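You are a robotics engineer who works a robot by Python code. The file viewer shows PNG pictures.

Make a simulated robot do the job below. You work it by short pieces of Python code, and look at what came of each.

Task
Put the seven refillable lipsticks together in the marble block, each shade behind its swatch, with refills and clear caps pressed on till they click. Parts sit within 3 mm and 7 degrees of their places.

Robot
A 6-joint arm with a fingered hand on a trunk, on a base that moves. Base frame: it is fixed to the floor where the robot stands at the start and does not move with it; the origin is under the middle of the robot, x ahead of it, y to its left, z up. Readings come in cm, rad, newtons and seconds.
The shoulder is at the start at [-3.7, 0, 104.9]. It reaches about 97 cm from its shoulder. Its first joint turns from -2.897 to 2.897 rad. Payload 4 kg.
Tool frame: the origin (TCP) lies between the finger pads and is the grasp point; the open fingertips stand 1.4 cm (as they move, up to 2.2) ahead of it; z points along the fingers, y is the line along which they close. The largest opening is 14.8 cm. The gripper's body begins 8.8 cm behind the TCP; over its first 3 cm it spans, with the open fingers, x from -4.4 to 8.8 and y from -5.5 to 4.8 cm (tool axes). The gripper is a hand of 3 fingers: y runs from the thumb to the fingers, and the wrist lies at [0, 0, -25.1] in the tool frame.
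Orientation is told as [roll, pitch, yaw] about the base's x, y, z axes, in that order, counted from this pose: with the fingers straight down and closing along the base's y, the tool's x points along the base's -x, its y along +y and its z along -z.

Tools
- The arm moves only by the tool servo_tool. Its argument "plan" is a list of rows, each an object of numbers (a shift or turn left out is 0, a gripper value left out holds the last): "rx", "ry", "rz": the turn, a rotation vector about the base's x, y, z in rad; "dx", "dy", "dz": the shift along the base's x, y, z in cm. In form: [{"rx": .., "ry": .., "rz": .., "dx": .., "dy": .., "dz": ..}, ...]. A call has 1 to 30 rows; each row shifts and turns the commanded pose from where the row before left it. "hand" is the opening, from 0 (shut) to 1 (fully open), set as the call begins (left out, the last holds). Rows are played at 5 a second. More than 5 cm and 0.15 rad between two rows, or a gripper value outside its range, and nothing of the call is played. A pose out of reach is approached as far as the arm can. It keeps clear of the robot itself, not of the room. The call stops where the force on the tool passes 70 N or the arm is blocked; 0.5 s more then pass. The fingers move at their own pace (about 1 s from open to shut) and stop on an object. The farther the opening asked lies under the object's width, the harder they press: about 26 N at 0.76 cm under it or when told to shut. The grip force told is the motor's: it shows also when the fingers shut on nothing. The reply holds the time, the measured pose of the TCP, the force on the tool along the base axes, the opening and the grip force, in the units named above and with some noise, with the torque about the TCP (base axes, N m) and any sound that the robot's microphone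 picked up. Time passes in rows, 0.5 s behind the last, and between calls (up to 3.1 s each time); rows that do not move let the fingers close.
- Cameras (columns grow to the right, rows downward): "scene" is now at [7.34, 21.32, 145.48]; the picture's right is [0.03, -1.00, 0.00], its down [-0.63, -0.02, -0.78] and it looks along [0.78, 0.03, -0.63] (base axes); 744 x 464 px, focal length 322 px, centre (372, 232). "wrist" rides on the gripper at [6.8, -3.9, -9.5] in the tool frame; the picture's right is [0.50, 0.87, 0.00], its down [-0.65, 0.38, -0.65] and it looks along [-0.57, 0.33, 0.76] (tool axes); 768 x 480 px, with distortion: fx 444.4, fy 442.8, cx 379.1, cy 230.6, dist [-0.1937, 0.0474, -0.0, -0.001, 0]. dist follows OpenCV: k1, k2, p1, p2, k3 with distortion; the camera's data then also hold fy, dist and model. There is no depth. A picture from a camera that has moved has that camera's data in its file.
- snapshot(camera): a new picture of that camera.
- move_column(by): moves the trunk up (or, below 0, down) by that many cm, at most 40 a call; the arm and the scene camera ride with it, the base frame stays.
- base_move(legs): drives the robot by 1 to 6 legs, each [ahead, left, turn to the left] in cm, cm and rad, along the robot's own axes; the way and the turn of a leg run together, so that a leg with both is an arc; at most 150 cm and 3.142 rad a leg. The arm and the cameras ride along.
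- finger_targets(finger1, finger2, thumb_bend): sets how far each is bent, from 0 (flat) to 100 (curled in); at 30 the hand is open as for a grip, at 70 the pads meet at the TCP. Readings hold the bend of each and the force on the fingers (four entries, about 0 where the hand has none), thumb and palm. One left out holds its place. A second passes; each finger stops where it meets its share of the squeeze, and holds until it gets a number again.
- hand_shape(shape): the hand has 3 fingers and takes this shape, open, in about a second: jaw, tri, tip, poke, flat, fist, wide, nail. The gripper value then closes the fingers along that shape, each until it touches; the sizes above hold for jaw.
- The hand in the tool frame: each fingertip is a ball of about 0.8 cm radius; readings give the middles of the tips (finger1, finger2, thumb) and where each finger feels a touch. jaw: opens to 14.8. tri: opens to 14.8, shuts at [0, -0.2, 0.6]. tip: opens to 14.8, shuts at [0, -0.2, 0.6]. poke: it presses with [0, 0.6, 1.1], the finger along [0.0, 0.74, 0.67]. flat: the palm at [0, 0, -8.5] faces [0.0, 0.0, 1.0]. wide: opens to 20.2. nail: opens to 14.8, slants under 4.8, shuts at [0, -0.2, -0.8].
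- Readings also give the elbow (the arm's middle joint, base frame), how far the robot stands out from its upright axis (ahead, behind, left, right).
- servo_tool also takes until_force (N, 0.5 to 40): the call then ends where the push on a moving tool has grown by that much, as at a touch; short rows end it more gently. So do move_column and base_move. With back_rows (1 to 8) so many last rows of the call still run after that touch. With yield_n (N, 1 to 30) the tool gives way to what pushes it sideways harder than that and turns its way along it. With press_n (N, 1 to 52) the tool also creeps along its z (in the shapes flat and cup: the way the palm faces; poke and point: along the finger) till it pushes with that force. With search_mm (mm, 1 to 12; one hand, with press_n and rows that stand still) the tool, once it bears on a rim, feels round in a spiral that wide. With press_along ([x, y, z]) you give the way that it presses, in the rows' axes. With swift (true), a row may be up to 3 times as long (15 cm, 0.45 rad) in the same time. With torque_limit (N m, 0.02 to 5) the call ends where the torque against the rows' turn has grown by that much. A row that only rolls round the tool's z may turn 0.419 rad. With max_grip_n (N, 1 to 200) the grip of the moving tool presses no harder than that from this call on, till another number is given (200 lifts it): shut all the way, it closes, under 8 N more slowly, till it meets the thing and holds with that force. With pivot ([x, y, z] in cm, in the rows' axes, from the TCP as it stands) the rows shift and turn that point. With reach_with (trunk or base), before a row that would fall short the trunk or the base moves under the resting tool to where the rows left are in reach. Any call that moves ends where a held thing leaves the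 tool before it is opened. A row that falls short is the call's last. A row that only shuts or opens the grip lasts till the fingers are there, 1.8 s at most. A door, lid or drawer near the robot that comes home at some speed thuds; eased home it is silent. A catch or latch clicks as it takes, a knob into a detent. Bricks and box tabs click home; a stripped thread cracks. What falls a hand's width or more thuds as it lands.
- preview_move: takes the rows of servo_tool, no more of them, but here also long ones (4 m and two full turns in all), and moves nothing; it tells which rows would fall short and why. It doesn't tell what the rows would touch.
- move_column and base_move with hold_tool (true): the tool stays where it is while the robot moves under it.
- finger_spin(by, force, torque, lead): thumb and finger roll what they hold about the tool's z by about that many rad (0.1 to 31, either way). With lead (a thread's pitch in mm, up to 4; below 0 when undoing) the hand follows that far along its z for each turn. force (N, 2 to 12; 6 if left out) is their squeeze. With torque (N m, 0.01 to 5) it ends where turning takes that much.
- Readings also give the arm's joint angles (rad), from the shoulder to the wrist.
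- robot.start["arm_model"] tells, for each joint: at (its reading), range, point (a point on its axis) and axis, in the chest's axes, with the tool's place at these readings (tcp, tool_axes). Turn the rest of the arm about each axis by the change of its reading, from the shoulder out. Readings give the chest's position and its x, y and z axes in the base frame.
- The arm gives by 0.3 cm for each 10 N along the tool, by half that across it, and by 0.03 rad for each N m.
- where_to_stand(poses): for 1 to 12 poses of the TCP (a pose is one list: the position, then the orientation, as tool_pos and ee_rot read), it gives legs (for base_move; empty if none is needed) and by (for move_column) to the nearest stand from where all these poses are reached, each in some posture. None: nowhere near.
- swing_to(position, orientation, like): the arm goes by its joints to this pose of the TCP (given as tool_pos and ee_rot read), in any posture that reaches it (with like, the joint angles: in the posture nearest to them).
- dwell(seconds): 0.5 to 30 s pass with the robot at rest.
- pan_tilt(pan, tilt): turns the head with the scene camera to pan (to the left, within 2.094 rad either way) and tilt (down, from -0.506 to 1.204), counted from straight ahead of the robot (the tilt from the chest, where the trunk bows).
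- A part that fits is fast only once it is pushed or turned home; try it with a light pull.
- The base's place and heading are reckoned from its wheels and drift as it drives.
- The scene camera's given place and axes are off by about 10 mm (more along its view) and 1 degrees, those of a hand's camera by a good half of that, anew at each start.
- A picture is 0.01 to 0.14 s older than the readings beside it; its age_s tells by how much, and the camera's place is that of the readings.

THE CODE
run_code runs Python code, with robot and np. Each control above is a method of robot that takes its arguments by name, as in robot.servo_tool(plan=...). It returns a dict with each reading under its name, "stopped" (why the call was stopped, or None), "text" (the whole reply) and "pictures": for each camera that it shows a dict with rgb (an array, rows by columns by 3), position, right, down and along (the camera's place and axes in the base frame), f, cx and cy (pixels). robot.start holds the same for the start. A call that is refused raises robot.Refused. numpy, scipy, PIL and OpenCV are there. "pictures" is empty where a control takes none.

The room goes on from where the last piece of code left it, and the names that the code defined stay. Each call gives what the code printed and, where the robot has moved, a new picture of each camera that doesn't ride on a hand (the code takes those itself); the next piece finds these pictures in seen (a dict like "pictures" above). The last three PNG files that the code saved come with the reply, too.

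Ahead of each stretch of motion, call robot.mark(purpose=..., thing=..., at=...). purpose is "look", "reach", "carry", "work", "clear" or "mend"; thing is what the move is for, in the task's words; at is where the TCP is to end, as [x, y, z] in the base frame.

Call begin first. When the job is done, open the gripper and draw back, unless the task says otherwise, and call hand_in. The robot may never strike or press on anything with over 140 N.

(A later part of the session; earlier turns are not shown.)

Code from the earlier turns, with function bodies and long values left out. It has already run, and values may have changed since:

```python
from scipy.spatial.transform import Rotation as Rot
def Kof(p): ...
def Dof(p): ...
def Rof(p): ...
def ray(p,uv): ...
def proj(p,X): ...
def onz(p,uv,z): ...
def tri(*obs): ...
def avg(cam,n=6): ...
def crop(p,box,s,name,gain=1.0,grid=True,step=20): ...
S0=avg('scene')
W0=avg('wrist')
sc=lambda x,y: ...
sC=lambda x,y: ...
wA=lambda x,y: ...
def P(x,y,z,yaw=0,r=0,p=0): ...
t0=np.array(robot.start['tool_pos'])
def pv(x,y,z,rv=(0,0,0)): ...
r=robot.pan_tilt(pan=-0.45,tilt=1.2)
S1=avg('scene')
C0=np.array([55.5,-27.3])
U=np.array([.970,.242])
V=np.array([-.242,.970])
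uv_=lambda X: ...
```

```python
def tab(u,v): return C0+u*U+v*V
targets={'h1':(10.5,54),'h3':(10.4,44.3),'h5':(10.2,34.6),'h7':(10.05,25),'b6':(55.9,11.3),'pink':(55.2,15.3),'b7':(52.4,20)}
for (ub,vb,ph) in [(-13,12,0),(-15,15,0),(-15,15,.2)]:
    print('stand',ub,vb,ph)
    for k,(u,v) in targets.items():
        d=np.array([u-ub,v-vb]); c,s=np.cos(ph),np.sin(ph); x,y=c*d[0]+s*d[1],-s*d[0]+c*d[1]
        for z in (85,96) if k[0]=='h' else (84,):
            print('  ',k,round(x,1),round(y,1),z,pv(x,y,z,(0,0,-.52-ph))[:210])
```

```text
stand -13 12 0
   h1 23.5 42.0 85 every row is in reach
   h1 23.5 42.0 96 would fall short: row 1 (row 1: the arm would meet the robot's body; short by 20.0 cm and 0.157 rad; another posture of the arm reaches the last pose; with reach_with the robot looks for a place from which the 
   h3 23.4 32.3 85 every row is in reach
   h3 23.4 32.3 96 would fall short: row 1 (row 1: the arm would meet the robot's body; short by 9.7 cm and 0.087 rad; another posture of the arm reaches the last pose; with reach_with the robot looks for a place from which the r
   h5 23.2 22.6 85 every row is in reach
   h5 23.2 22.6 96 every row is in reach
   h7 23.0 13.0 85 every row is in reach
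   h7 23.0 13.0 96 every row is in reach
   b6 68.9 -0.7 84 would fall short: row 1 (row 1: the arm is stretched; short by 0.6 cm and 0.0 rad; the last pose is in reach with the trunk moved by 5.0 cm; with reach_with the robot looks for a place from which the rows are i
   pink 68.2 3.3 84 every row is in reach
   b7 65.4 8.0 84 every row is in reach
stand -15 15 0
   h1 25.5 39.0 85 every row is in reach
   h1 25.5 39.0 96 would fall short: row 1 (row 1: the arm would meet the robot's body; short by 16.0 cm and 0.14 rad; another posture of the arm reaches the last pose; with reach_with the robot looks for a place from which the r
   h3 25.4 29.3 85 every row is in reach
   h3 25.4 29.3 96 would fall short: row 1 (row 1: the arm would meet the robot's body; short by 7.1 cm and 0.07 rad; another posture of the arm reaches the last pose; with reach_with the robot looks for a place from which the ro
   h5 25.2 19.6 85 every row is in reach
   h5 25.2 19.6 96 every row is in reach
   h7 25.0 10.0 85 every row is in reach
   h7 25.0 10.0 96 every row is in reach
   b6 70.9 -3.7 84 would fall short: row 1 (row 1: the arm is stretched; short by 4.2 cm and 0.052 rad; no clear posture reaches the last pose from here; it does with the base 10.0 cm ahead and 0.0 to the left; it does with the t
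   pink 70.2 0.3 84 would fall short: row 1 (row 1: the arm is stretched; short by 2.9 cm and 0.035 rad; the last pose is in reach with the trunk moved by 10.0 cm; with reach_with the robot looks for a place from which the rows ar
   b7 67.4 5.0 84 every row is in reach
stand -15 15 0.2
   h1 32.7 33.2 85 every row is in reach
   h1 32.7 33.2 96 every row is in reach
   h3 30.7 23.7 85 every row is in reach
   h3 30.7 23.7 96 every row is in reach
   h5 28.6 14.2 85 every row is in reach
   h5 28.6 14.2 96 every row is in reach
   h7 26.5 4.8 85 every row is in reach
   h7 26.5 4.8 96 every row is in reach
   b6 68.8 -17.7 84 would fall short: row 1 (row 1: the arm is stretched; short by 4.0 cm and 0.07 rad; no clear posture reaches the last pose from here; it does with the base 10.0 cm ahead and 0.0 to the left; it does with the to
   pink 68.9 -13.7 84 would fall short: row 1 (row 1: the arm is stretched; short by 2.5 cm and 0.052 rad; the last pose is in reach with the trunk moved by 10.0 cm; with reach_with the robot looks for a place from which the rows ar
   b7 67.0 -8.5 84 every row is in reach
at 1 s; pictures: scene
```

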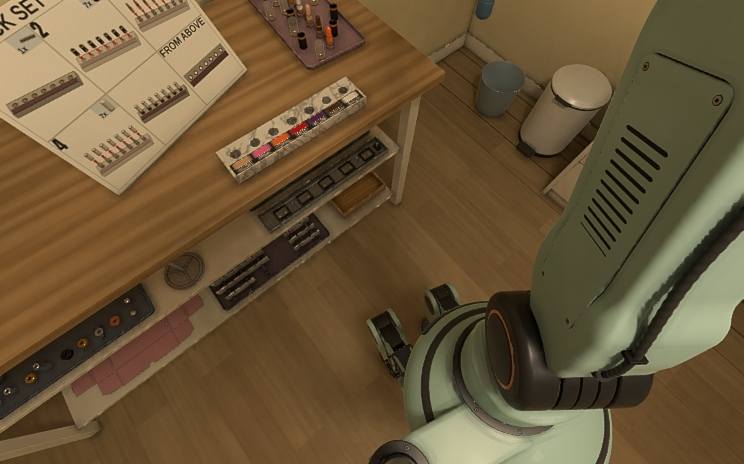

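```python
robot.mark(purpose='reach',thing='lipstick parts on the tray',at=[42.6,-17.25,122.9])
r=robot.move_column(by=10)
print(r['text'])
t0=np.array(r['tool_pos'])
S2=avg('scene')
print({k:v for k,v in S2.items() if k!='rgb'})
for (ub,vb,ph) in [(-14.5,15,0.15),(-13,14,0.1)]:
    print('stand',ub,vb,ph)
    for k,(u,v) in targets.items():
        d=np.array([u-ub,v-vb]); c,s=np.cos(ph),np.sin(ph); x,y=c*d[0]+s*d[1],-s*d[0]+c*d[1]
        for z in (84,98) if k[0]=='h' else (83,92):
            print('  ',k,round(x,1),round(y,1),z,pv(x,y,z,(0,0,-.52-ph))[:170])
```

```text
time: 3.1
tool_pos: [42.71, -17.28, 122.95]
ee_rot: [-0.001, 0.0, 0.001]
contact_force: [-0.5, -0.3, 0.1]
wrist_torque: [0.02, 0.01, -0.02]
grip_width: 14.81
gripper_force: 0.0
shape: jaw
bend: [30.0, 30.0, 30.0]
finger forces: [0.0, 0.0, 0.0, 0.1, 0.0, 0.0]
fingertips: [[7.07, 4.06, 0.65], [-7.05, 4.05, 0.58], [0.04, -8.21, 0.53]]
joint angles: [0.401, 0.152, 0.0, 1.52, 0.038, 1.377, -1.977]
elbow: [10.66, -3.68, 150.45]
trunk travel left (down, up): [-30.0, 1.7]
robot x, y, heading: [-0.1, -0.61, -0.001]
stands out: [50.9, 26.0, 34.6, 26.4]
chest position: [-4.61, -0.1, 115.69]
chest axes: [[0.9952, 0.0, -0.0976], [0.0, 1.0, 0.0001], [0.0976, -0.0001, 0.9952]]
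head pan, tilt: [-0.45, 1.199]
{'position': array([  2.41,  18.31, 151.74]), 'right': array([-0.435, -0.9  , -0.001]), 'down': array([-0.839,  0.405, -0.363]), 'along': array([ 0.327, -0.158, -0.932]), 'f': 321.5, 'cx': 372.0, 'cy': 232.0, 'age_s': 0.015}
stand -14.5 15 0.15
   h1 30.5 34.8 84 every row is in reach
   h1 30.5 34.8 98 every row is in reach
   h3 29.0 25.2 84 every row is in reach
   h3 29.0 25.2 98 every row is in reach
   h5 27.4 15.7 84 every row is in reach
   h5 27.4 15.7 98 every row is in reach
   h7 25.8 6.2 84 would fall short: row 1 (row 1: joint 3 at its end (1 is at the shoulder); short by 0.9 cm and 0.017 rad; another posture of the arm reaches the last pose; with reach_wit
   h7 25.8 6.2 98 every row is in reach
   b6 69.1 -14.2 83 every row is in reach
   b6 69.1 -14.2 92 every row is in reach
   pink 69.0 -10.1 83 every row is in reach
   pink 69.0 -10.1 92 every row is in reach
   b7 66.9 -5.1 83 every row is in reach
   b7 66.9 -5.1 92 every row is in reach
stand -13 14 0.1
   h1 27.4 37.5 84 every row is in reach
   h1 27.4 37.5 98 every row is in reach
   h3 26.3 27.8 84 every row is in reach
   h3 26.3 27.8 98 every row is in reach
   h5 25.1 18.2 84 every row is in reach
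   h5 25.1 18.2 98 every row is in reach
   h7 24.0 8.6 84 would fall short: row 1 (row 1: joint 3 at its end (1 is at the shoulder); short by 2.3 cm and 0.035 rad; the last pose is in reach with the trunk moved by -5.0 cm; with 
   h7 24.0 8.6 98 every row is in reach
   b6 68.3 -9.6 83 every row is in reach
   b6 68.3 -9.6 92 every row is in reach
   pink 68.0 -5.5 83 every row is in reach
   pink 68.0 -5.5 92 every row is in reach
   b7 65.7 -0.6 83 every row is in reach
   b7 65.7 -0.6 92 every row is in reach
at 3 s; pictures: scene
```

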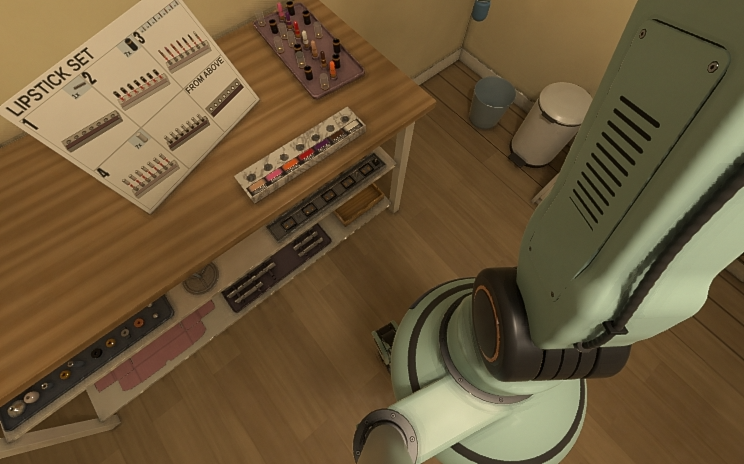

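```python
AM=robot.start['arm_model']
R0=np.diag([-1.,1,-1])
def Rt(e): return Rot.from_euler('xyz',e).as_matrix()@R0
def eul(R): return Rot.from_matrix(R@R0.T).as_euler('xyz')
def fk_chest(q):
    R=np.eye(3);t=np.zeros(3)
    for i in range(7):
        a=np.array(AM['axis'][i]);
        if np.linalg.norm(a)<.5: continue
        a=a/np.linalg.norm(a);pnt=np.array(AM['point'][i]);Ri=Rot.from_rotvec(a*(q[i]-AM['at'][i])).as_matrix()
        t=t+R@(pnt-Ri@pnt);R=R@Ri
    return R@np.array(AM['tcp'])+t,R@np.array(AM['tool_axes']).T
def fk(q,rd):
    p,R=fk_chest(q);Cx=np.array(rd['chest axes']).T
    return np.array(rd['chest position'])+Cx@p,Cx@R
print(fk(r['joint angles'],r)[0],eul(fk(r['joint angles'],r)[1]))
from scipy.optimize import least_squares
idx=[0,1,3,4,5,6]
def ik(p,R,rd,q0=None):
    q0=np.array(rd['joint angles'] if q0 is None else q0,float)
    def f(x):
        q=q0.copy();q[idx]=x;pp,RR=fk(q,rd)
        return np.r_[pp-p,30*Rot.from_matrix(RR@R.T).as_rotvec()]
    s=least_squares(f,q0[idx]);q=q0.copy();q[idx]=s.x
    return q,np.linalg.norm(s.fun)
for x in (26,28,30,32,60,66,68,70,71,72,73):
    print(x,*ik(np.array([x,0,83.]),Rt([0,0,-.5]),r),'|',*ik(np.array([x,0,92.]),Rt([0,0,-.5]),r))
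for x in (70,71,72,73): print(x,pv(x,0,83,(0,0,-.5))[:120],'|',pv(x,0,91,(0,0,-.5))[:120])
for x,y in [(32,42),(30,44),(28,46)]:print(x,y,pv(x,y,98,(0,0,-.5))[:120],'|',pv(x,y,93,(0,0,-.5))[:120])
for z in (35,40,45): print(onz(S2,(373,333),z),onz(S2,(390,323),z))
```

```text
[ 42.511 -17.391 122.9  ] [-0.002 -0.002 -0.   ]
26 [-0.003  0.556  0.     2.545  0.01  -0.057 -1.077] 8.375895605139562e-11 | [-0.003  0.227  0.     2.572 -0.002  0.245 -1.065] 9.002404606089347e-15
28 [-0.003  0.562  0.     2.486  0.131 -0.004 -1.198] 1.262426023917583e-12 | [-0.003  0.253  0.     2.511 -0.002  0.279 -1.066] 1.7188275474353815e-11
30 [-0.003  0.571  0.     2.426 -0.011  0.047 -1.057] 3.3617582236647524e-14 | [-0.003  0.281  0.     2.45  -0.002  0.313 -1.066] 4.64438367183499e-14
32 [-0.003  0.583  0.     2.365 -0.005  0.096 -1.063] 4.3238745637824826e-14 | [-0.003  0.309  0.     2.388 -0.001  0.347 -1.067] 2.3529304146991587e-14
60 [-0.001  0.972  0.     1.294 -0.     0.777 -1.069] 8.127667586793646e-14 | [-0.002  0.817  0.     1.316 -0.     0.911 -1.069] 2.6496518111529262e-14
66 [-0.001  1.144  0.     0.911 -0.     0.989 -1.069] 2.1401473721313126e-10 | [-0.001  0.997  0.     0.94  -0.     1.106 -1.069] 9.340244682466116e-13
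68 [-0.001  1.229  0.     0.727 -0.     1.088 -1.069] 2.3422020452319396e-14 | [-0.001  1.082  0.     0.765 -0.     1.197 -1.069] 1.7217840348106832e-14
70 [-0.001  1.372  0.     0.422 -0.     1.249 -1.069] 6.80272734297112e-14 | [-0.001  1.209  0.     0.501 -0.     1.334 -1.069] 6.175478671132858e-11
71 [-0.001  1.473  0.     0.211 -0.     1.351 -1.069] 0.4547279505327275 | [-0.001  1.349  0.     0.211 -0.     1.48  -1.069] 0.1861970652839132
72 [-0.001  1.472  0.     0.211 -0.     1.335 -1.069] 1.2203222723448661 | [-0.001  1.349  0.     0.211 -0.     1.464 -1.069] 0.9532739172932311
73 [-0.001  1.471  0.     0.211 -0.     1.319 -1.069] 1.986585518421582 | [-0.001  1.349  0.     0.211 -0.     1.447 -1.069] 1.72034362047223
70 every row is in reach | every row is in reach
71 would fall short: row 1 (row 1: the arm is stretched; short by 0.7 cm and 0.0 rad; no clear posture reaches the last pos | every row is in reach
72 would fall short: row 1 (row 1: the arm is stretched; short by 2.3 cm and 0.017 rad; no clear posture reaches the last p | would fall short: row 1 (row 1: the arm is stretched; short by 1.7 cm and 0.017 rad; no clear posture reaches the last p
73 would fall short: row 1 (row 1: the arm is stretched; short by 3.7 cm and 0.035 rad; no clear posture reaches the last p | would fall short: row 1 (row 1: the arm is stretched; short by 3.2 cm and 0.035 rad; no clear posture reaches the last p
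32 42 every row is in reach | every row is in reach
30 44 every row is in reach | every row is in reach
28 46 every row is in reach | every row is in reach
[ 9.384 14.621 35.   ] [ 9.81   7.785 35.   ]
[ 9.086 14.779 40.   ] [ 9.493  8.235 40.   ]
[ 8.787 14.937 45.   ] [ 9.176  8.686 45.   ]
at 3 s; pictures: scene
```

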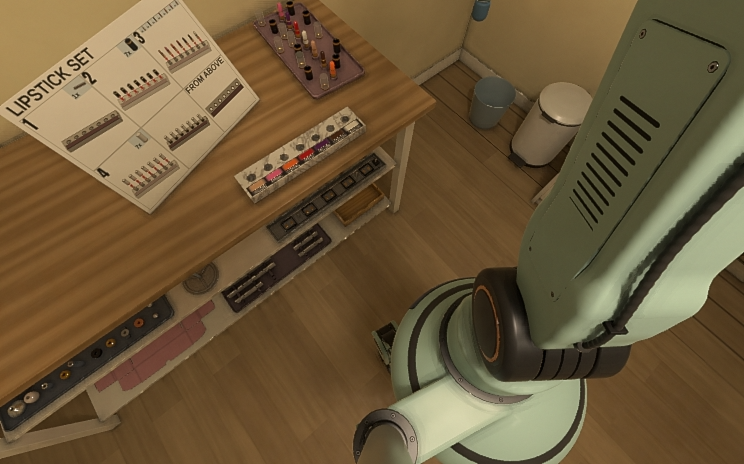

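```python
for z in (75,80,90,100): print(z,[onz(S2,uv,z)[:2] for uv in [(392,360),(405,315),(420,297),(445,283),(470,278)]])
print(onz(S1,(545,192),0),onz(S1,(565,207),0))
goal=tab(-12,-1); th=0.244+0.35
d=goal-np.array(r['robot x, y, heading'][:2])
Vm=np.array([[np.sin(th),-(1-np.cos(th))],[1-np.cos(th),np.sin(th)]])/th
al=np.linalg.solve(Vm,d);print(goal,al)
c,s=np.cos(th),np.sin(th)
robot.mark(purpose='reach',thing='lipstick parts on the tray',at=[float(goal[0]+c*42.8+s*16.7),float(goal[1]+s*42.8-c*16.7),123.])
r=robot.base_move(legs=[[float(al[0]),float(al[1]),th]])
print(r['text'])
r=robot.pan_tilt(pan=-0.05,tilt=0.98)
print(r['text'])
S3=avg('scene');W3=avg('wrist')
crop(S3,(0,0,744,464),2,'a.png',1.3,step=40)
crop(W3,(0,0,768,480),2,'b.png',1.3,step=40)
```

```text
75 [array([ 0.009, 14.586]), array([7.361, 7.432]), array([9.498, 2.272]), array([ 9.822, -4.784]), array([  8.245, -10.869])]
80 [array([ 0.166, 14.829]), array([7.039, 8.14 ]), array([9.036, 3.317]), array([ 9.339, -3.279]), array([ 7.864, -8.968])]
90 [array([ 0.479, 15.314]), array([6.393, 9.558]), array([8.113, 5.407]), array([ 8.373, -0.27 ]), array([ 7.104, -5.166])]
100 [array([ 0.791, 15.799]), array([ 5.748, 10.976]), array([7.189, 7.497]), array([7.407, 2.739]), array([ 6.344, -1.364])]
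[ 34.566 -92.037   0.   ] [ 23.628 -95.774   0.   ]
[ 44.102 -31.174] [ 33.817 -42.788]
time: 11.0
tool_pos: [81.16, -21.98, 122.94]
ee_rot: [0.0, -0.004, 0.502]
contact_force: [-0.2, -0.8, -1.1]
wrist_torque: [-0.04, 0.01, -0.01]
grip_width: 14.81
gripper_force: 0.0
shape: jaw
bend: [30.0, 30.0, 30.0]
finger forces: [0.0, 0.1, 0.1, 0.0, 0.0, 0.0]
fingertips: [[7.07, 4.06, 0.65], [-7.05, 4.05, 0.58], [0.04, -8.21, 0.53]]
joint angles: [0.401, 0.152, 0.0, 1.517, 0.04, 1.381, -1.977]
elbow: [46.69, -25.48, 150.57]
trunk travel left (down, up): [-30.0, 1.7]
robot x, y, heading: [35.59, -27.64, 0.501]
stands out: [51.0, 26.0, 34.6, 26.3]
chest position: [31.48, -29.58, 115.62]
chest axes: [[0.8728, 0.4781, -0.0985], [-0.4804, 0.8771, 0.0], [0.0863, 0.0473, 0.9951]]
head pan, tilt: [-0.45, 1.199]
stops so far: 1
stopped in leg 1: the robot was blocked (the scanner: something stands in the base's way); the commanded pose is now the measured one
time: 12.3
tool_pos: [81.16, -21.98, 122.94]
ee_rot: [0.0, -0.004, 0.502]
contact_force: [0.4, 0.3, 0.1]
wrist_torque: [-0.01, 0.01, -0.02]
grip_width: 14.81
gripper_force: 0.0
shape: jaw
bend: [30.0, 30.0, 30.0]
finger forces: [0.0, 0.0, 0.0, 0.1, 0.0, 0.1]
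fingertips: [[7.07, 4.06, 0.65], [-7.05, 4.05, 0.58], [0.04, -8.21, 0.53]]
joint angles: [0.401, 0.152, 0.0, 1.517, 0.04, 1.381, -1.977]
elbow: [46.69, -25.48, 150.57]
trunk travel left (down, up): [-30.0, 1.7]
robot x, y, heading: [35.59, -27.64, 0.501]
stands out: [51.0, 26.0, 33.8, 26.3]
chest position: [31.48, -29.58, 115.62]
chest axes: [[0.8728, 0.4781, -0.0985], [-0.4804, 0.8771, 0.0], [0.0863, 0.0473, 0.9951]]
head pan, tilt: [-0.049, 0.977]
stops so far: 1
at 12 s; pictures: scene, a.png, b.png
```

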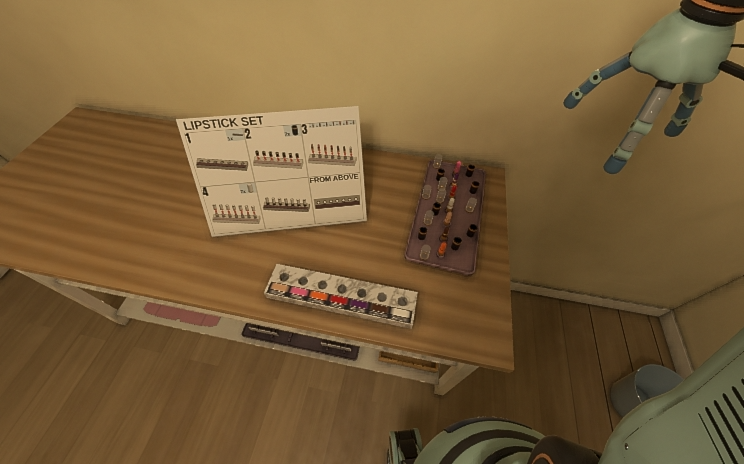

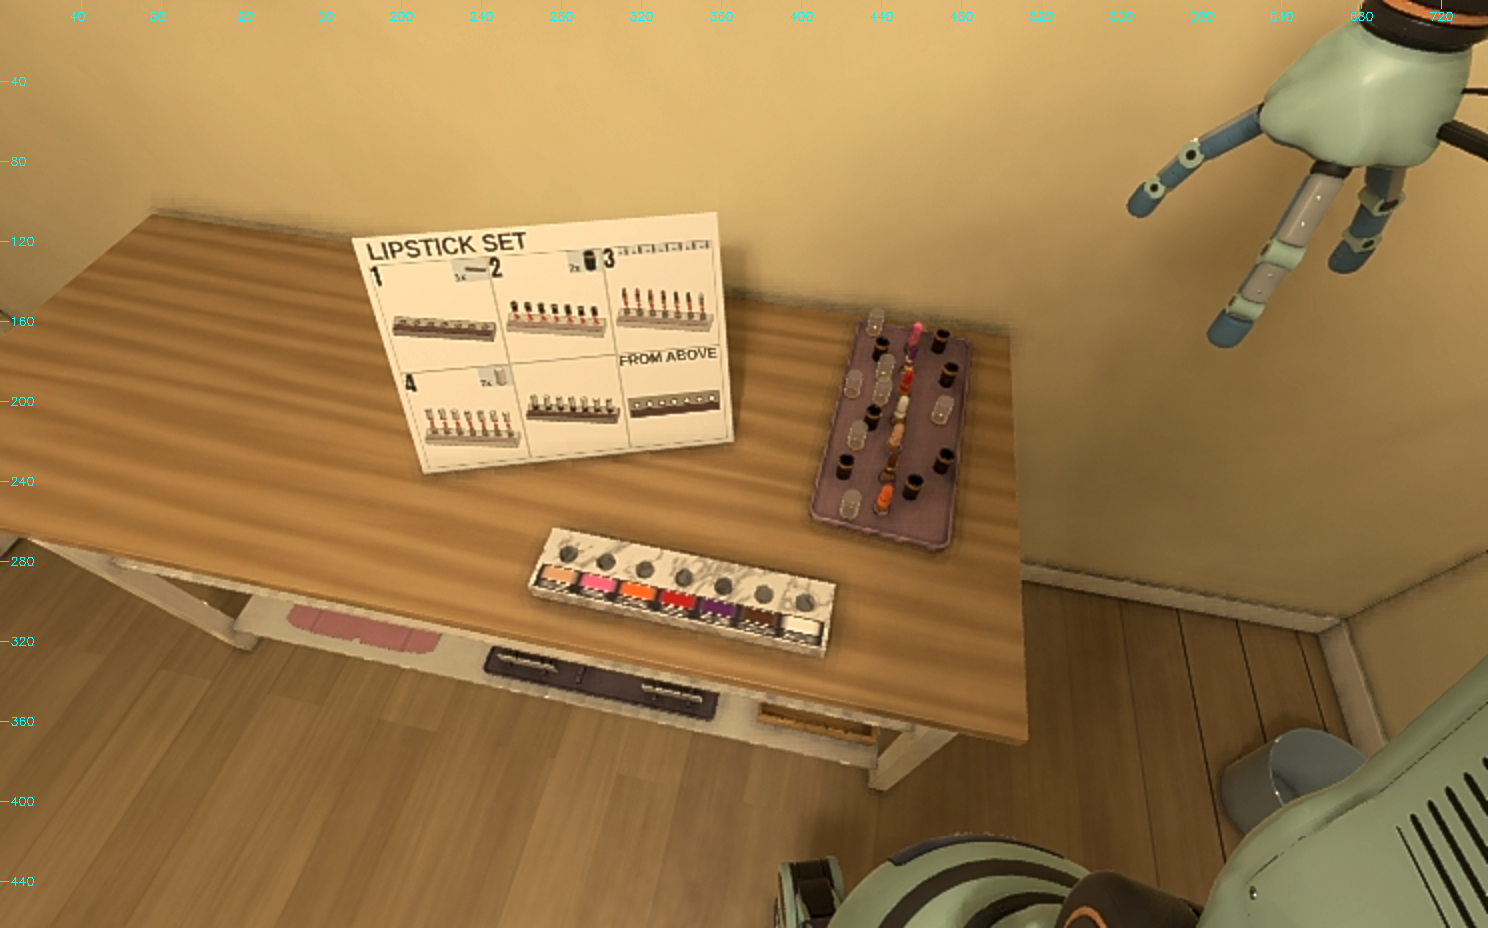

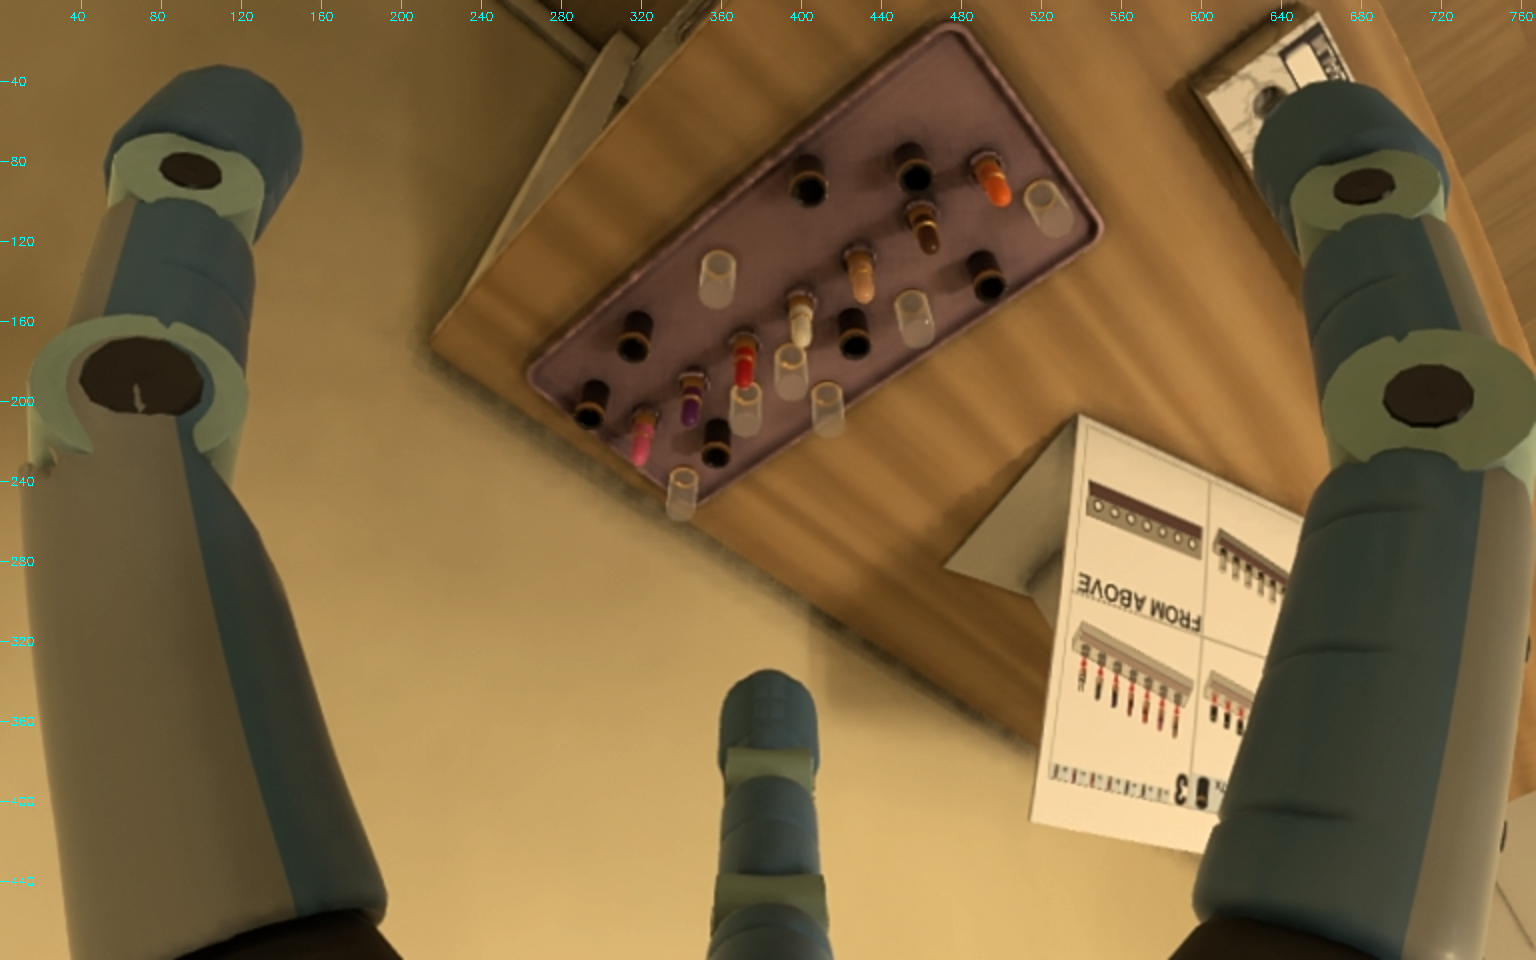

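```python
RD=r
crop(W3,(255,0,565,270),4.5,'a.png',1.5)
crop(S3,(395,145,495,285),8,'b.png',1.5)
crop(W3,(500,200,660,440),4.5,'c.png',1.0)
print({k:v for k,v in W3.items() if k!='rgb'})
Rm=Rt(r['ee_rot']).T@Rof(W3); tm=Rt(r['ee_rot']).T@(W3['position']-r['tool_pos']);print(Rm,tm)
Rm0=Rt(robot.start['ee_rot']).T@Rof(W0); tm0=Rt(robot.start['ee_rot']).T@(W0['position']-robot.start['tool_pos']);print(Rm0,tm0)
for i in range(3):
    w=robot.snapshot(camera='wrist');print(w['text'],w['pictures']['wrist']['position'],w['pictures']['wrist']['along'].tolist())
```

```text
{'position': array([ 77.03, -28.59, 132.51]), 'right': array([-0.854,  0.52 , -0.002]), 'down': array([0.391, 0.646, 0.656]), 'along': array([ 0.342,  0.559, -0.755]), 'f': 444.4, 'cx': 379.1, 'cy': 230.6, 'fy': 442.8, 'dist': array([-0.194,  0.047, -0.   , -0.001,  0.   ]), 'model': 'radial', 'age_s': 0.034}
[[ 0.499 -0.656 -0.566]
 [ 0.867  0.378  0.326]
 [ 0.    -0.653  0.757]] [ 6.763 -3.807 -9.597]
[[ 0.499 -0.655 -0.567]
 [ 0.866  0.377  0.328]
 [-0.001 -0.655  0.756]] [ 6.673 -3.833 -9.473]
taken [ 77.03 -28.59 132.51] [0.3423, 0.5593, -0.755]
taken [ 77.03 -28.59 132.51] [0.3423, 0.5593, -0.755]
taken [ 77.03 -28.59 132.51] [0.3423, 0.5593, -0.755]
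at 12 s; pictures: a.png, b.png, c.png
```

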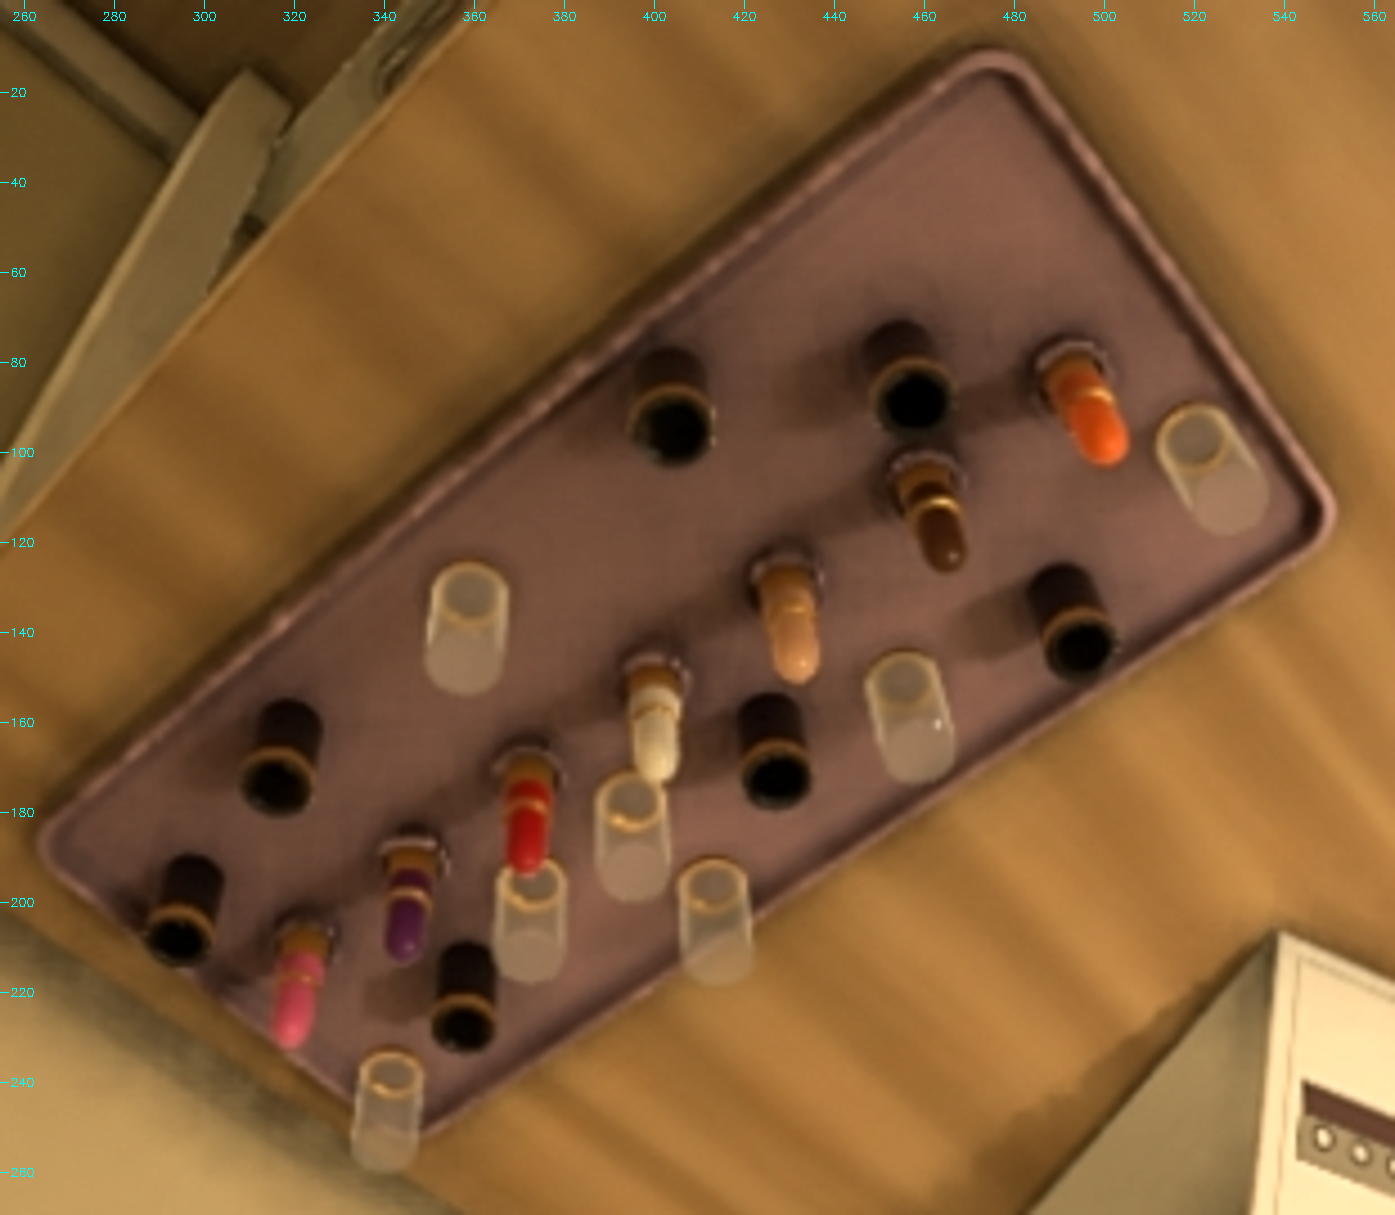

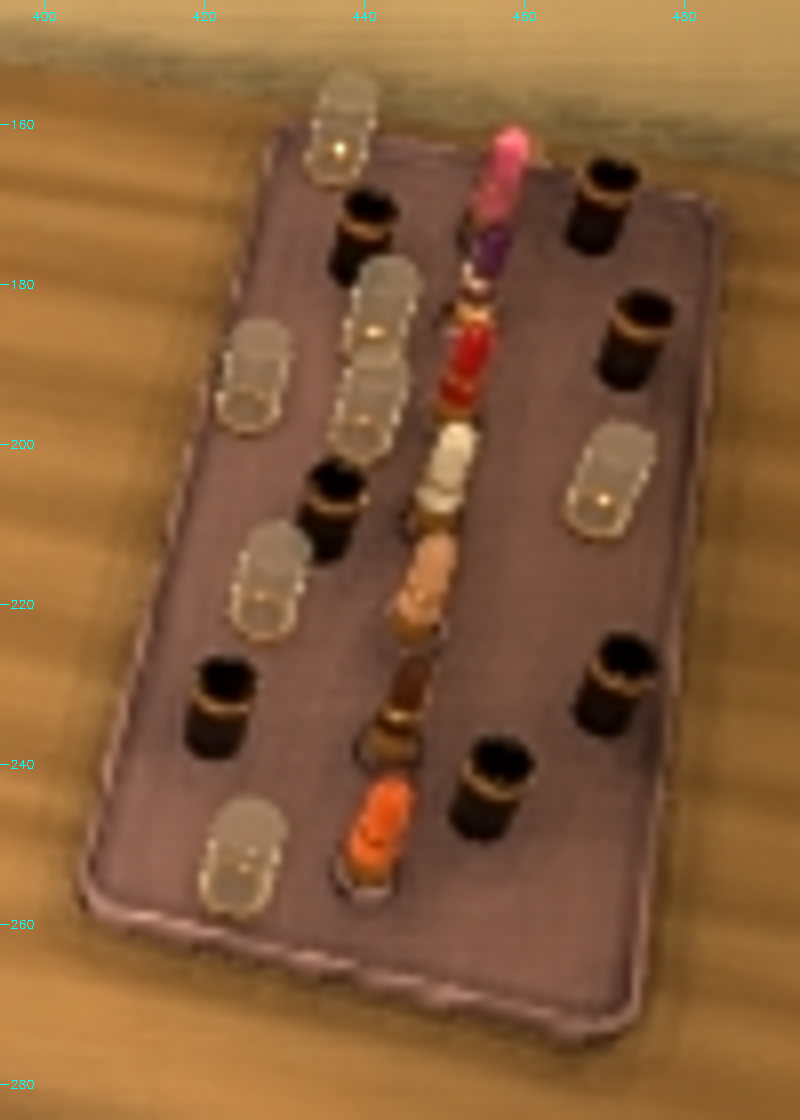

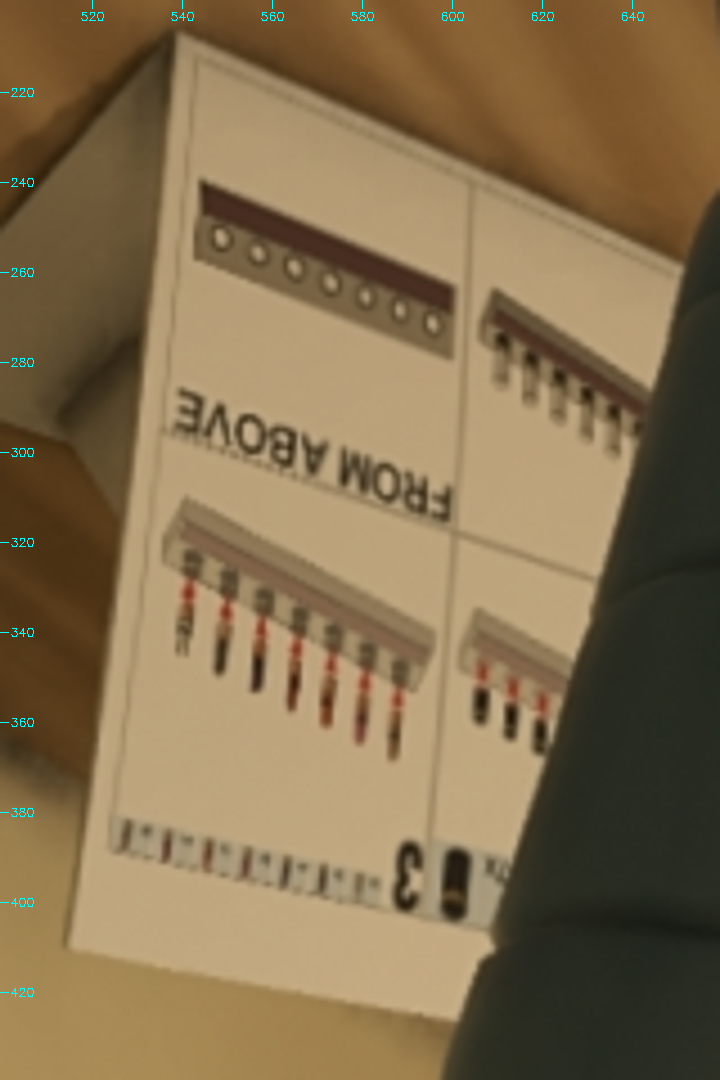

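```python
wa=lambda x,y:(255+x/4.5-.5,y/4.5-.5)
sb=lambda x,y:(395+x/8-.5,145+y/8-.5)
obs3={'b1':((229,678),(1080,648)),'b2':((502,760),(915,401)),'b3':((625,656),(674,429)),'b4':((337,479),(777,779)),'b5':((645,309),(278,787)),'b6':((612,176),(178,942)),'b7':((371,206),(464,1027)),
'coral':((394,786),(1107,447)),'cocoa':((414,665),(947,555)),'nude':((437,542),(796,668)),'balm':((460,431),(657,767)),'red':((478,331),(527,858)),'pink':((514,135),(290,1036)),'plum':((496,232),(403,950)),
'c1':((251,825),(1231,500)),'c2':((279,547),(921,750)),'c3':((626,444),(465,660)),'c5':((261,340),(717,957)),'c6':((389,278),(529,956)),'c7':((350,90),(385,1146)),
'c1b':((233,888),(1194,437)),'c2b':((263,614),(903,680)),'c3b':((598,513),(468,592)),'c4b':((362,438),(631,800)),'c5b':((247,410),(713,886)),'c7b':((335,167),(390,1073))}
for k,(a,b) in obs3.items():
    print(k,*tri((S3,sb(*a)),(W3,wa(*b))))
for uv in [(283.5,276.3),(302.6,280.3),(322,284.3),(341.5,288.3),(361.3,292.5),(381.3,296.7),(402,301)]: print(onz(S3,uv,82.4))
print('table back right',tri((S3,(505,167.5)),(W3,(215,172))))
print('sheet BR',tri((S3,(367,220)),(W3,(539,207))),'TR',tri((S3,(358.5,106)),(W3,(514.5,410))))
print('tray corners',tri((S3,sb(620,1020)),(W3,wa(990,55))),tri((S3,sb(92,900)),(W3,wa(1328,512))),tri((S3,sb(715,205)),(W3,wa(45,845))))
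print('front right',onz(S3,(513.5,369),79.6),onz(S3,(0,263),79.6),onz(S3,(77,107),79.6))
print('wall foot',onz(S3,(512,290),0),onz(S3,(660,316),0))
```

```text
b1 [78.838  2.063 84.016] [0.36, 0.36]
b2 [79.694 -6.907 83.972] [0.39, 0.39]
b3 [85.424 -9.331 83.932] [0.39, 0.39]
b4 [88.187  1.618 84.123] [0.32, 0.32]
b5 [100.535  -5.74   84.224] [0.39, 0.39]
b6 [106.501  -2.795  84.328] [0.4, 0.4]
b7 [100.983   4.79   84.277] [0.3, 0.3]
coral [75.894 -4.218 85.912] [0.35, 0.35]
cocoa [80.753 -3.311 85.625] [0.35, 0.35]
nude [85.665 -2.425 85.864] [0.36, 0.36]
balm [90.377 -1.672 86.069] [0.33, 0.33]
red [95.104 -0.833 85.98 ] [0.32, 0.32]
pink [104.683   0.892  86.325] [0.31, 0.31]
plum [99.953  0.049 86.047] [0.35, 0.35]
c1 [73.479 -0.571 84.662] [0.42, 0.42]
c2 [84.027  2.344 84.817] [0.37, 0.37]
c3 [93.352 -6.843 85.002] [0.42, 0.42]
c5 [92.623  6.118 84.649] [0.34, 0.34]
c6 [97.421  2.997 84.763] [0.38, 0.38]
c7 [105.766   7.383  84.93 ] [0.25, 0.25]
c1b [73.461 -0.549 80.672] [0.39, 0.39]
c2b [84.025  2.339 80.978] [0.36, 0.36]
c3b [93.453 -6.838 81.027] [0.41, 0.41]
c4b [93.089  1.866 81.022] [0.4, 0.4]
c5b [92.513  6.1   81.018] [0.39, 0.39]
c7b [105.832   7.371  81.056] [0.4, 0.4]
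[51.777 27.608 82.4  ]
[52.904 22.844 82.4  ]
[54.046 18.088 82.4  ]
[55.18  13.382 82.4  ]
[56.284  8.659 82.4  ]
[57.391  3.967 82.4  ]
[58.53  -0.808 82.4  ]
table back right (array([113.822, -12.322,  81.458]), [0.36, 0.36])
sheet BR (array([77.14 , 17.661, 80.922]), [0.37, 0.37]) TR (array([ 89.639,  25.635, 106.616]), [0.19, 0.19])
tray corners (array([ 74.08 , -13.111,  81.001]), [0.44, 0.44]) (array([70.837,  3.35 , 81.056]), [0.39, 0.39]) (array([109.224,  -6.705,  81.959]), [0.33, 0.33])
front right [ 55.926 -28.109  79.6  ] [23.67  97.381 79.6  ] [ 77.129 138.861  79.6  ]
wall foot [121.947 -42.073   0.   ] [ 139.8   -110.154    0.   ]
at 12 s; pictures: none, as the robot has not moved
```

```python
import pickle
RM_N=np.array([[0.5,-0.6553,-0.5663],[0.8660,0.3783,0.3269],[0,-0.6539,0.7566]]);u_,s_,vt_=np.linalg.svd(RM_N);RM_N=u_@vt_
CMD={'p':np.array(r['tool_pos'],float),'R':Rt(r['ee_rot'])}
LOG=[];PICS={'W3':W3}
W3['rd']=r
def show(r,extra=()):
    ks=['time','tool_pos','ee_rot','contact_force','wrist_torque','grip_width','gripper_force']+list(extra)
    print(' | '.join(f"{k}:{r.get(k)}" for k in ks))
    known=set(robot.start.keys())
    for line in r['text'].split('\n'):
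        if line.split(':')[0] not in known and not line.startswith('stops so far'): print('   >>',line)
def path_rows(wps,vmax=4.0,wmax=0.13,blend=3.0,acc=1.3,vend=None):
    """wps: list of (pos,R). smooth path from CMD through wps"""
    pts=[CMD['p']]+[np.array(w[0],float) for w in wps]
    Rs=[CMD['R']]
    for w in wps: Rs.append(Rs[-1] if w[1] is None else w[1])
    L=[max(np.linalg.norm(pts[i+1]-pts[i]),Rot.from_matrix(Rs[i+1]@Rs[i].T).magnitude()*vmax/wmax,1e-6) for i in range(len(wps))]
    cum=np.r_[0,np.cumsum(L)]
    def at(s):
        i=min(max(np.searchsorted(cum,s,side='right')-1,0),len(L)-1);t=(s-cum[i])/L[i]
        return pts[i]+t*(pts[i+1]-pts[i]),Rot.from_rotvec(t*Rot.from_matrix(Rs[i+1]@Rs[i].T).as_rotvec()).as_matrix()@Rs[i]
    def sm(s):
        p,R=at(s)
        for i in range(1,len(cum)-1):
            b=min(blend,L[i-1]/2,L[i]/2)
            if abs(s-cum[i])<b:
                t=(s-cum[i]+b)/(2*b);a=at(cum[i]-b)[0];c=at(cum[i]+b)[0]
                p=(1-t)**2*a+2*t*(1-t)*pts[i]+t*t*c
        return p,R
    T=cum[-1];n=1
    while True:
        v=np.minimum(vmax,np.minimum(acc*np.arange(1,n+1),(vend or acc)+acc*np.arange(n-1,-1,-1)))
        if v.sum()>=T:break
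        n+=1
    ss=np.cumsum(v)*T/v.sum();rows=[];pp,RR=pts[0],Rs[0]
    for s in ss:
        p,R=sm(min(s,T));d=p-pp;w=Rot.from_matrix(R@RR.T).as_rotvec()
        rows.append(dict(dx=float(d[0]),dy=float(d[1]),dz=float(d[2]),rx=float(w[0]),ry=float(w[1]),rz=float(w[2])));pp,RR=p,R
    return rows
def play(rows,quiet=False,extra=(),**kw):
    global RD
    r=robot.servo_tool(plan=rows,**kw);RD=r;LOG.append((rows,kw,{k:v for k,v in r.items() if k!='pictures'}))
    if r['stopped'] or any(k in kw for k in('press_n','yield_n')):
        CMD['p']=np.array(r['tool_pos'],float);CMD['R']=Rt(r['ee_rot'])
    else:
        for w in rows:
            CMD['p']=CMD['p']+np.array([w.get('dx',0),w.get('dy',0),w.get('dz',0)])
            CMD['R']=Rot.from_rotvec([w.get('rx',0),w.get('ry',0),w.get('rz',0)]).as_matrix()@CMD['R']
    if not quiet: show(r,extra)
    return r
def go(wps,hand=None,check=True,extra=(),quiet=False,kw={},**pk):
    rows=path_rows(wps,**pk)
    assert len(rows)<=30,len(rows)
    if check:
        t=robot.preview_move(plan=rows)['text']
        if not t.startswith('every row'): raise RuntimeError(t)
    k=dict(kw)
    if hand is not None:k['hand']=hand
    return play(rows,quiet=quiet,extra=extra,**k)
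def wp(name,n=4):
    q=avg('wrist',n);q['rd']={k:v for k,v in RD.items() if k!='pictures'};q['cmd']=(CMD['p'].copy(),CMD['R'].copy());PICS[name]=q;return q
def Y(a): return Rt([0,0,a])
robot.mark(purpose='reach',thing='first lipstick base',at=[79.7,-6.9,83.3])
r=go([([79.7,-11,104],Y(0.1))],hand=0.26,extra=('bend','fingertips','joint angles','chest position'))
print(CMD['p'],eul(CMD['R']))
W4=wp('W4');S4=avg('scene')
print(Rt(r['ee_rot']).T@(W4['position']-r['tool_pos']),CMD['R'].T@(W4['position']-CMD['p']))
crop(W4,(0,0,768,480),2,'a.png',1.4,step=40)
c=proj(S4,r['tool_pos'])[0].astype(int);crop(S4,(c[0]-50,c[1]-90,c[0]+90,c[1]+30),8,'b.png',1.4)
```

```text
time:14.4 | tool_pos:[79.81, -11.09, 103.93] | ee_rot:[-0.004, -0.002, 0.101] | contact_force:[0.6, -0.7, -0.5] | wrist_torque:[-0.01, 0.01, -0.02] | grip_width:4.38 | gripper_force:6.5 | bend:[60.0, 60.0, 57.0] | fingertips:[[2.17, 1.29, 0.5], [-2.15, 1.35, 0.53], [-0.04, -3.27, 0.6]] | joint angles:[0.145, 0.34, 0.0, 1.808, 0.014, 0.895, -1.325] | chest position:[31.48, -29.58, 115.62]
   >> joints allow a turn about the tool's z of: [4.189, -1.571]
[ 79.7 -11.  104. ] [0.  0.  0.1]
[ 6.841 -3.855 -9.378] [ 6.756 -3.925 -9.31 ]
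at 14 s; pictures: scene, a.png, b.png
```

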